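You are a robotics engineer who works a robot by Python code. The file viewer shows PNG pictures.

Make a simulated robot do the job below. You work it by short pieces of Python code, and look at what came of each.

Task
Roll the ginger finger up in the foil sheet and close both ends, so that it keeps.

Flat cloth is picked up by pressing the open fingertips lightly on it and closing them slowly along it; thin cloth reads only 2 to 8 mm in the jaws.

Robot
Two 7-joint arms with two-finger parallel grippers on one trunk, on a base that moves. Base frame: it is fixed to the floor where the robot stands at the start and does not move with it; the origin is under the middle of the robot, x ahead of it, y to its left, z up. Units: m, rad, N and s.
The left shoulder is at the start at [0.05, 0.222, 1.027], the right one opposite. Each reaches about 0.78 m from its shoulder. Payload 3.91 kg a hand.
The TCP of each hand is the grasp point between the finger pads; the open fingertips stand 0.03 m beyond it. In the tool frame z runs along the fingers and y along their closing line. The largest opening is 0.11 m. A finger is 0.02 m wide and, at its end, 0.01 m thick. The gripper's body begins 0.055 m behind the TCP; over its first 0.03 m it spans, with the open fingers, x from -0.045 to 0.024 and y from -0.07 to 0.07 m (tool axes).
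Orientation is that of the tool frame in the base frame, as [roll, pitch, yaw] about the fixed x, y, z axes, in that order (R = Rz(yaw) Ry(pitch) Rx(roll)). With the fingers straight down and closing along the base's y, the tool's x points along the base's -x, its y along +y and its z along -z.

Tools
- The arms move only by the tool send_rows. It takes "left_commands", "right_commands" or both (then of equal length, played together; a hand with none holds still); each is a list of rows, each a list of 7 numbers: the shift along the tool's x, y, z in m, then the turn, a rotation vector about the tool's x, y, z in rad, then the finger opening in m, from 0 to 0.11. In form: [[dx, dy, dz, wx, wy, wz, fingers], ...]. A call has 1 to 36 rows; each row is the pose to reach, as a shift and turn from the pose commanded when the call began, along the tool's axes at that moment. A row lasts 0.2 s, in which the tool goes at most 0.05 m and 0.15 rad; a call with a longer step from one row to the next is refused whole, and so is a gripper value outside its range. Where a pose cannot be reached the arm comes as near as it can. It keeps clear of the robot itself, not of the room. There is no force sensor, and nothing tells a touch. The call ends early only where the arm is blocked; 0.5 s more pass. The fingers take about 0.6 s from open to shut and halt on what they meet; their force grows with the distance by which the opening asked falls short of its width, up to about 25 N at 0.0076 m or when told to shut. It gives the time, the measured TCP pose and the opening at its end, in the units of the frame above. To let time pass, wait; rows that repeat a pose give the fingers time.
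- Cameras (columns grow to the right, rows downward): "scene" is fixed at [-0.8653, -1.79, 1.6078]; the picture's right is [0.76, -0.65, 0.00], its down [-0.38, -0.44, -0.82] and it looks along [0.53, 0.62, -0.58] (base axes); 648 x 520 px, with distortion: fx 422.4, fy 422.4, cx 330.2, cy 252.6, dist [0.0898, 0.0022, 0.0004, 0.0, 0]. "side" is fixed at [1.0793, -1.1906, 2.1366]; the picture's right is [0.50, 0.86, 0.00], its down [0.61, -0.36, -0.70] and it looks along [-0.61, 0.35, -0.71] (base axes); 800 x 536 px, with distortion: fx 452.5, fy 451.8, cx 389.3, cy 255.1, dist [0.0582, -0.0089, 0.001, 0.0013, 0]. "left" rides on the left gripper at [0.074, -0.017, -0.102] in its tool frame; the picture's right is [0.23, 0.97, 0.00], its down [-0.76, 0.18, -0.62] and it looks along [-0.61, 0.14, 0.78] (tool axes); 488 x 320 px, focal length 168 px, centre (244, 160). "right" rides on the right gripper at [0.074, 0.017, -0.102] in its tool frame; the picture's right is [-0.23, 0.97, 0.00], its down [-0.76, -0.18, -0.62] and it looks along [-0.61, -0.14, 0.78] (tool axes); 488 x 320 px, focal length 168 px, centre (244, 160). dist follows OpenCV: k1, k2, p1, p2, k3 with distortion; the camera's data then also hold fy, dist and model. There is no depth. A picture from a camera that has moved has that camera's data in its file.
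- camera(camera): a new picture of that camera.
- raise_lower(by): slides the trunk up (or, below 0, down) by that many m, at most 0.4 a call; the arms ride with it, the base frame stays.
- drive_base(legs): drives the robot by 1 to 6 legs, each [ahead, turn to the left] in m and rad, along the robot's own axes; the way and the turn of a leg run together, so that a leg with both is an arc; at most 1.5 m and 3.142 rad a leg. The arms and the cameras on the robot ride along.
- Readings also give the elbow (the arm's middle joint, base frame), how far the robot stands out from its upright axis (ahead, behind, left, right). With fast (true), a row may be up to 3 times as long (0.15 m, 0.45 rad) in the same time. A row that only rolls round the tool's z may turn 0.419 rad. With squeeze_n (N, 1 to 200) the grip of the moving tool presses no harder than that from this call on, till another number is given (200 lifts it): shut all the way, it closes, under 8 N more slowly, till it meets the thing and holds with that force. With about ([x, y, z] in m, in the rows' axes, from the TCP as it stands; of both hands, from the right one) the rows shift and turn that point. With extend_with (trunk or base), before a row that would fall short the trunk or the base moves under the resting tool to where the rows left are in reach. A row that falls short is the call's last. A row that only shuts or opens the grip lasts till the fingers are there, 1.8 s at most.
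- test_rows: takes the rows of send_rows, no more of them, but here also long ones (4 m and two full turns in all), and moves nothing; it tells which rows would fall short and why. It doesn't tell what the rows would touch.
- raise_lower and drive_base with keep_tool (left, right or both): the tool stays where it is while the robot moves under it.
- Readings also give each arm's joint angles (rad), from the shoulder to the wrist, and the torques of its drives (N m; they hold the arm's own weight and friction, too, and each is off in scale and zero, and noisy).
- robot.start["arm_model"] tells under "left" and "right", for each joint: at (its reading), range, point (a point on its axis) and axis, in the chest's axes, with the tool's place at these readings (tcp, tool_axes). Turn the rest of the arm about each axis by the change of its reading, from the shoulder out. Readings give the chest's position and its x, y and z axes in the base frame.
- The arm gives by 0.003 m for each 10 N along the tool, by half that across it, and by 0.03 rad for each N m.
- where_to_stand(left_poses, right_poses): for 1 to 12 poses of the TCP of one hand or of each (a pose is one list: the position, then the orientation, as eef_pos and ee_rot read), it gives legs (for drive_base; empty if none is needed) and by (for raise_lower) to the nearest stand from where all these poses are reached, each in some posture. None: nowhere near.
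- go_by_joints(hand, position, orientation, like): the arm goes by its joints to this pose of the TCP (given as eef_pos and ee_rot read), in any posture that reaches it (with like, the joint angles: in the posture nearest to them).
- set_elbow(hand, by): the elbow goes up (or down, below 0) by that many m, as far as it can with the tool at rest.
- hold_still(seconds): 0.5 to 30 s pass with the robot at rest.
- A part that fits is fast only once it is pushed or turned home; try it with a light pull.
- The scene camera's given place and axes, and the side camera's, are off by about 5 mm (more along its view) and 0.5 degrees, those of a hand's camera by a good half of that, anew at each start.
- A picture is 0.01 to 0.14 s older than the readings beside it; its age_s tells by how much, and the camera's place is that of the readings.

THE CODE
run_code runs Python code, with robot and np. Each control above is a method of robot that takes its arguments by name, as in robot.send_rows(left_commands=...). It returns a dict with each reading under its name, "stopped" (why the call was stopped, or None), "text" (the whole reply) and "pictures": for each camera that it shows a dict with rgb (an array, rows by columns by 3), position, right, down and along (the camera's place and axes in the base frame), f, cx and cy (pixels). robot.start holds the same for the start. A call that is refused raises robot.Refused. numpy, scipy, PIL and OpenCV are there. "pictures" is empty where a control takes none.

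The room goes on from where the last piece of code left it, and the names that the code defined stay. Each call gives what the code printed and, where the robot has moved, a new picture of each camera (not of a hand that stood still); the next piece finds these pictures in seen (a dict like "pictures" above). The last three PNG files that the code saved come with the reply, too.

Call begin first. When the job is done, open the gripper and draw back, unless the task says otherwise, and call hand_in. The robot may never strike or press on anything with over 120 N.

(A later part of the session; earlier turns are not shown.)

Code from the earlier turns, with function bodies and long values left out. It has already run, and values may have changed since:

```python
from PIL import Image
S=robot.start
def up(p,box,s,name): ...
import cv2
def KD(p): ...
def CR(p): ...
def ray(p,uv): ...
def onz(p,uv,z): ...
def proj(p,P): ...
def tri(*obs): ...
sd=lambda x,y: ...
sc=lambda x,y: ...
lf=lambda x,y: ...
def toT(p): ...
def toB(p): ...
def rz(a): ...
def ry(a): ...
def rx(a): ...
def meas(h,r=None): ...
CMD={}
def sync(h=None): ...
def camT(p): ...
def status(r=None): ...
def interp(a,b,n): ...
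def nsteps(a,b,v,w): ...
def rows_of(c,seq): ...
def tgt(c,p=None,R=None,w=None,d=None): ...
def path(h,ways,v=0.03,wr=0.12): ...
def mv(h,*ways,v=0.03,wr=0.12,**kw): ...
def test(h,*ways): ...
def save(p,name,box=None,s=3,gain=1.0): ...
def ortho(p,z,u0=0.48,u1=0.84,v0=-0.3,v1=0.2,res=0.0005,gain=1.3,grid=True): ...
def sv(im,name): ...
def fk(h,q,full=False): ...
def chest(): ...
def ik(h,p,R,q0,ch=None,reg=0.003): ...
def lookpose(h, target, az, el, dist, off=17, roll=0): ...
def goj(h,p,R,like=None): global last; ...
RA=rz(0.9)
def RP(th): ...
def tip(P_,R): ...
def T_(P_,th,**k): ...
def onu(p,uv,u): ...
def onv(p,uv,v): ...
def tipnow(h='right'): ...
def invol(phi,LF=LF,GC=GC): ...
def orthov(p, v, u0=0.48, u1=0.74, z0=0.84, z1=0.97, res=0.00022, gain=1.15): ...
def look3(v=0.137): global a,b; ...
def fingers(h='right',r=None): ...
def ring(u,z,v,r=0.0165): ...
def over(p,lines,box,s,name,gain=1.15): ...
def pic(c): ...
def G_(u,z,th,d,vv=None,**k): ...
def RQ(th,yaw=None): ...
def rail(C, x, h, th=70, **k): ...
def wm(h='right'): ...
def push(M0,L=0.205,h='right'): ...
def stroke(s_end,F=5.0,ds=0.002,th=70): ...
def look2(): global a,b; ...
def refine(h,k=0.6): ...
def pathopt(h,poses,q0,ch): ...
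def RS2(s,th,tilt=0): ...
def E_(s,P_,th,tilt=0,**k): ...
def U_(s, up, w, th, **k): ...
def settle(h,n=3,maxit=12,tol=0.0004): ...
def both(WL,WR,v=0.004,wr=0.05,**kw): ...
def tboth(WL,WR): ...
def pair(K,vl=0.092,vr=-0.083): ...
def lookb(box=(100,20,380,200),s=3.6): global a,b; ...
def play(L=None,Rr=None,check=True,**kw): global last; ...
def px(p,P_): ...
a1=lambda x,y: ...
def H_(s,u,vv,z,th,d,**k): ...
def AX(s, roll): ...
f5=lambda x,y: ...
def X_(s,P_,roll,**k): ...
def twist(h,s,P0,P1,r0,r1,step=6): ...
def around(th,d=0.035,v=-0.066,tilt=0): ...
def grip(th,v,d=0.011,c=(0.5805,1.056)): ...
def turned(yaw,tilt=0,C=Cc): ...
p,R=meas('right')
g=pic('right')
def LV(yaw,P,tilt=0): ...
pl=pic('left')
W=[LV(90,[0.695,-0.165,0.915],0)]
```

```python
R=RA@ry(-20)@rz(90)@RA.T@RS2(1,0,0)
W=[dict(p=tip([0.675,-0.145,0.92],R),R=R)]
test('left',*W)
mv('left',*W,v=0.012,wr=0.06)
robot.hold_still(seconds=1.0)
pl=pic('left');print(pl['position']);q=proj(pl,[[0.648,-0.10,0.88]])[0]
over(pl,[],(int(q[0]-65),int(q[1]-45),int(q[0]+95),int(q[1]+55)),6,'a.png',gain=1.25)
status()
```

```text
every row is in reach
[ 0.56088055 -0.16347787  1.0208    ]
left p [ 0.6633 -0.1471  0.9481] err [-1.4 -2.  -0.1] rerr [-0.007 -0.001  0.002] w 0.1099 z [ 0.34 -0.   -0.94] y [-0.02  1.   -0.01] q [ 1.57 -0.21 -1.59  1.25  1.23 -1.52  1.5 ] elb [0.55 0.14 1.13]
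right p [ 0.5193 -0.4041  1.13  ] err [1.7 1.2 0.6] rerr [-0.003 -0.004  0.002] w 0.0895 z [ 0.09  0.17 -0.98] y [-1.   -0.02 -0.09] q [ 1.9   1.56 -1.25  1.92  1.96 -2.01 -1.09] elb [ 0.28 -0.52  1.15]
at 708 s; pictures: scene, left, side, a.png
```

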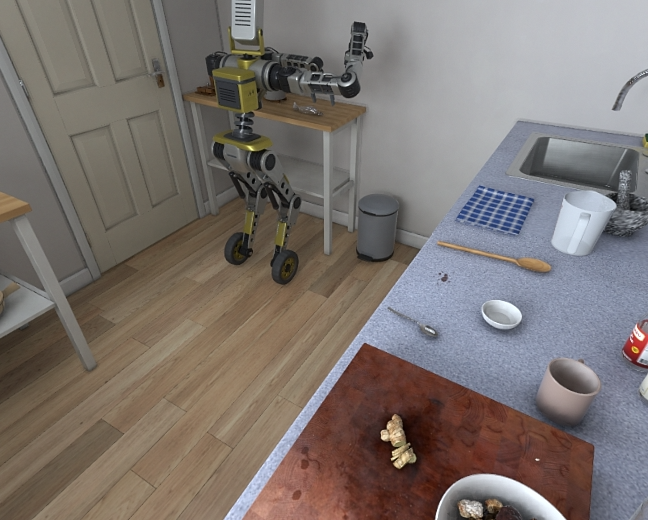

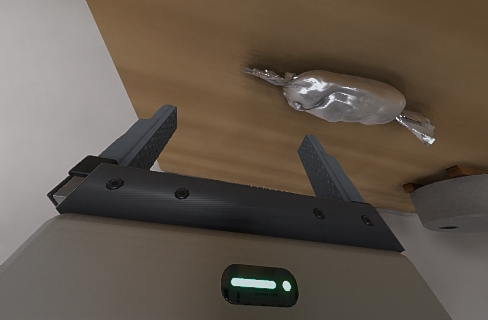

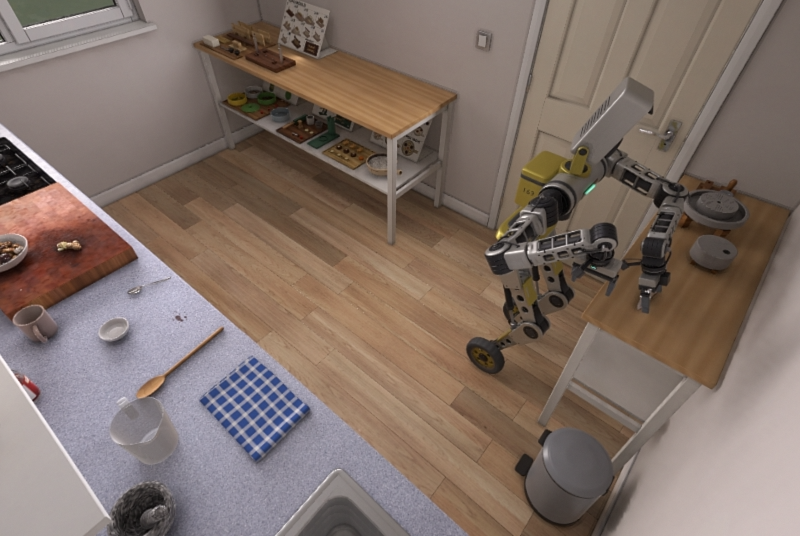

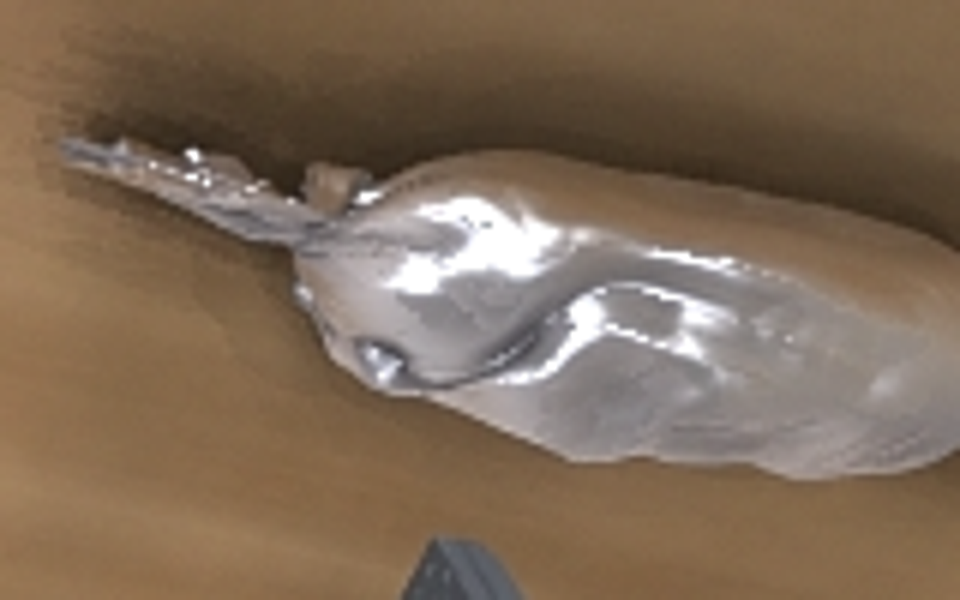

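```python
W=[dict(d=[-0.02,0.04,0.08]),LV(60,[0.60,0.02,1.06],10),E_(1,[0.56,0.13,1.11],5,20)]
test('left',*W)
mv('left',*W,v=0.018,wr=0.09)
pa=pic('left')
robot.hold_still(seconds=10)
pb=pic('left')
qa=proj(pa,[[0.648,-0.05,0.88]])[0];bx=(int(qa[0]-45),int(qa[1]-50),int(qa[0]+45),int(qa[1]+50))
im=np.hstack([np.array(Image.fromarray(x['rgb']).crop(bx).resize((495,550),Image.BICUBIC)) for x in (pa,pb)]);sv(im,'a.png')
ps=pic('side');s0=S['pictures']['side']['rgb'];bx=(570,160,800,400)
im=np.hstack([np.array(Image.fromarray(np.clip(x*1.3,0,255).astype(np.uint8)).crop(bx).resize((575,600),Image.BICUBIC)) for x in (s0,ps['rgb'])]);sv(im,'b.png')
d=cv2.GaussianBlur(np.abs(s0.astype(float)-ps['rgb']).mean(2),(0,0),1);sv(np.clip(np.dstack([d]*3)*6,0,255).astype(np.uint8),'c.png')
status()
```

```text
every row is in reach
left p [0.5553 0.1392 1.1392] err [-2.  -1.   1.1] rerr [-0.003 -0.004  0.004] w 0.1099 z [ 0.09 -0.34 -0.93] y [1.   0.02 0.09] q [ 1.66  0.88 -0.99  2.09  1.97 -1.72 -0.23] elb [0.46 0.44 1.17]
right p [ 0.5194 -0.404   1.1298] err [1.9 1.2 0.4] rerr [-0.003 -0.002  0.   ] w 0.0895 z [ 0.09  0.17 -0.98] y [-1.   -0.02 -0.09] q [ 1.9   1.56 -1.26  1.93  1.96 -2.01 -1.09] elb [ 0.28 -0.52  1.15]
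at 724 s; pictures: scene, left, side, a.png, b.png, c.png
```

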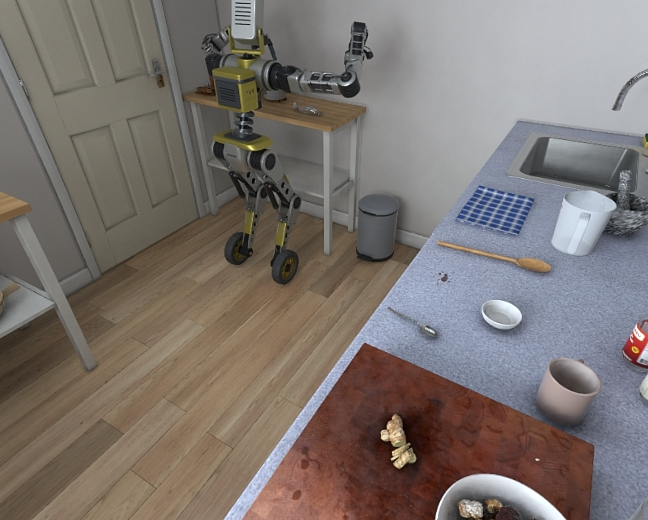

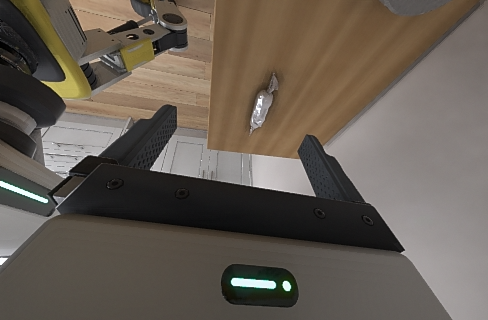

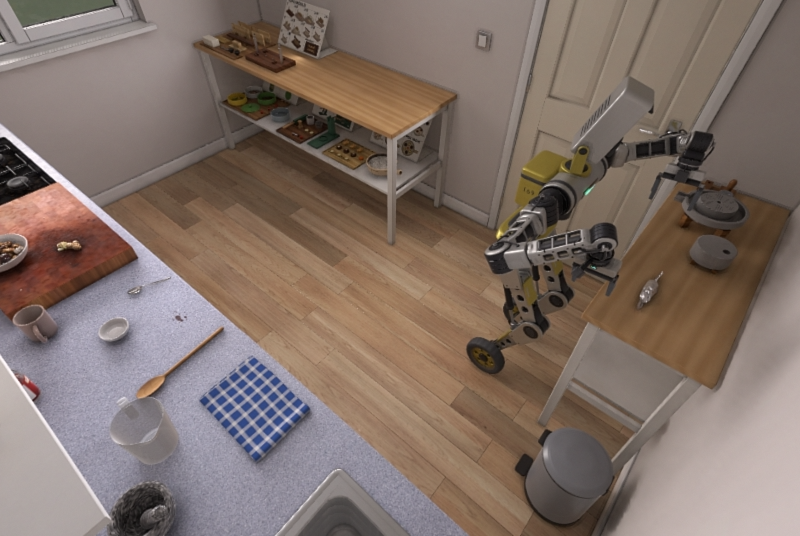

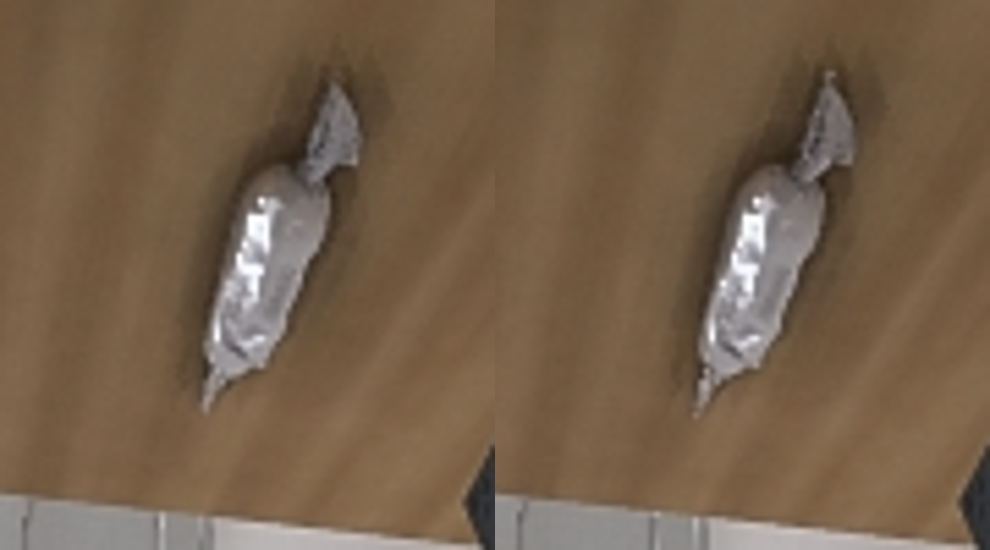

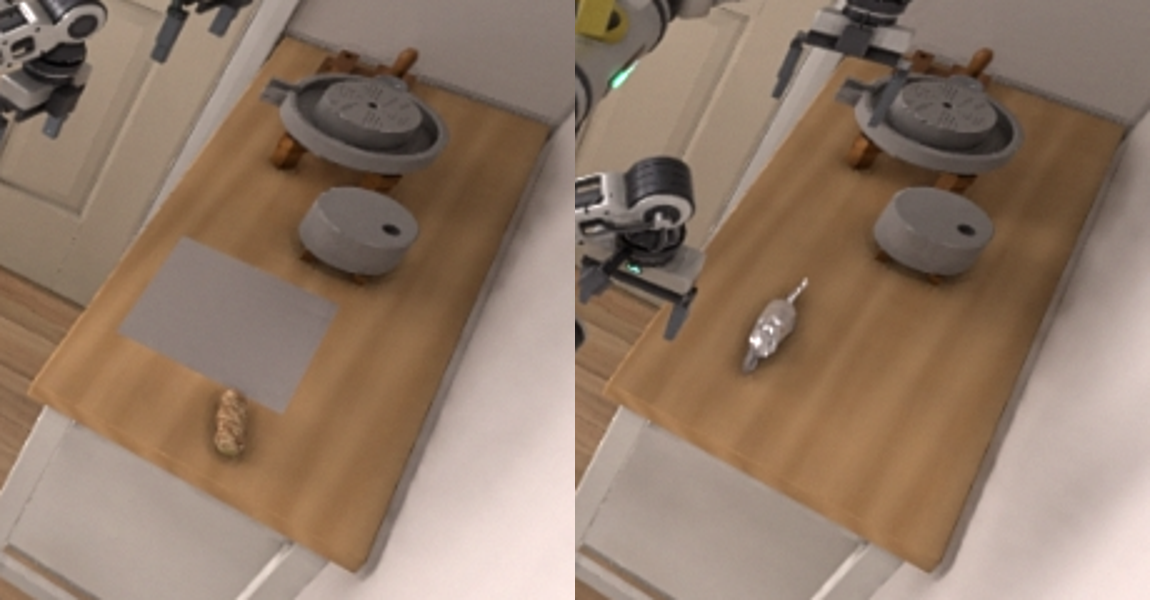

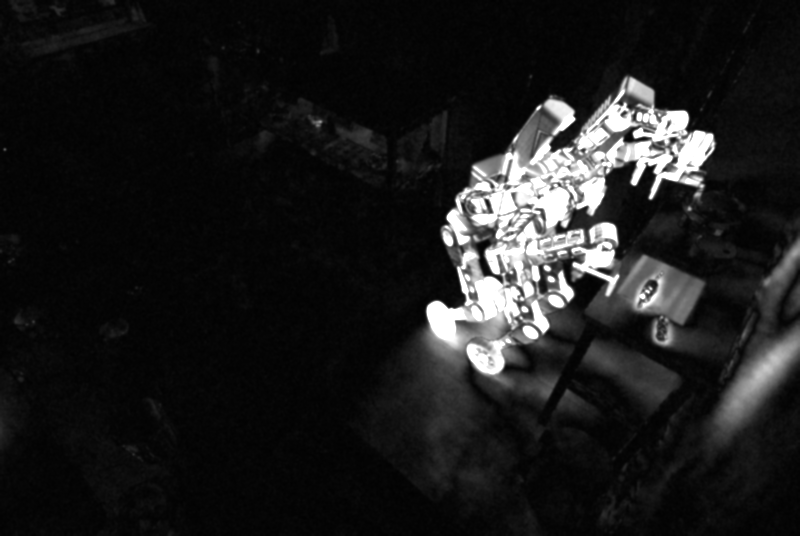

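Request:
hand_in()

```text
Handed in.
```

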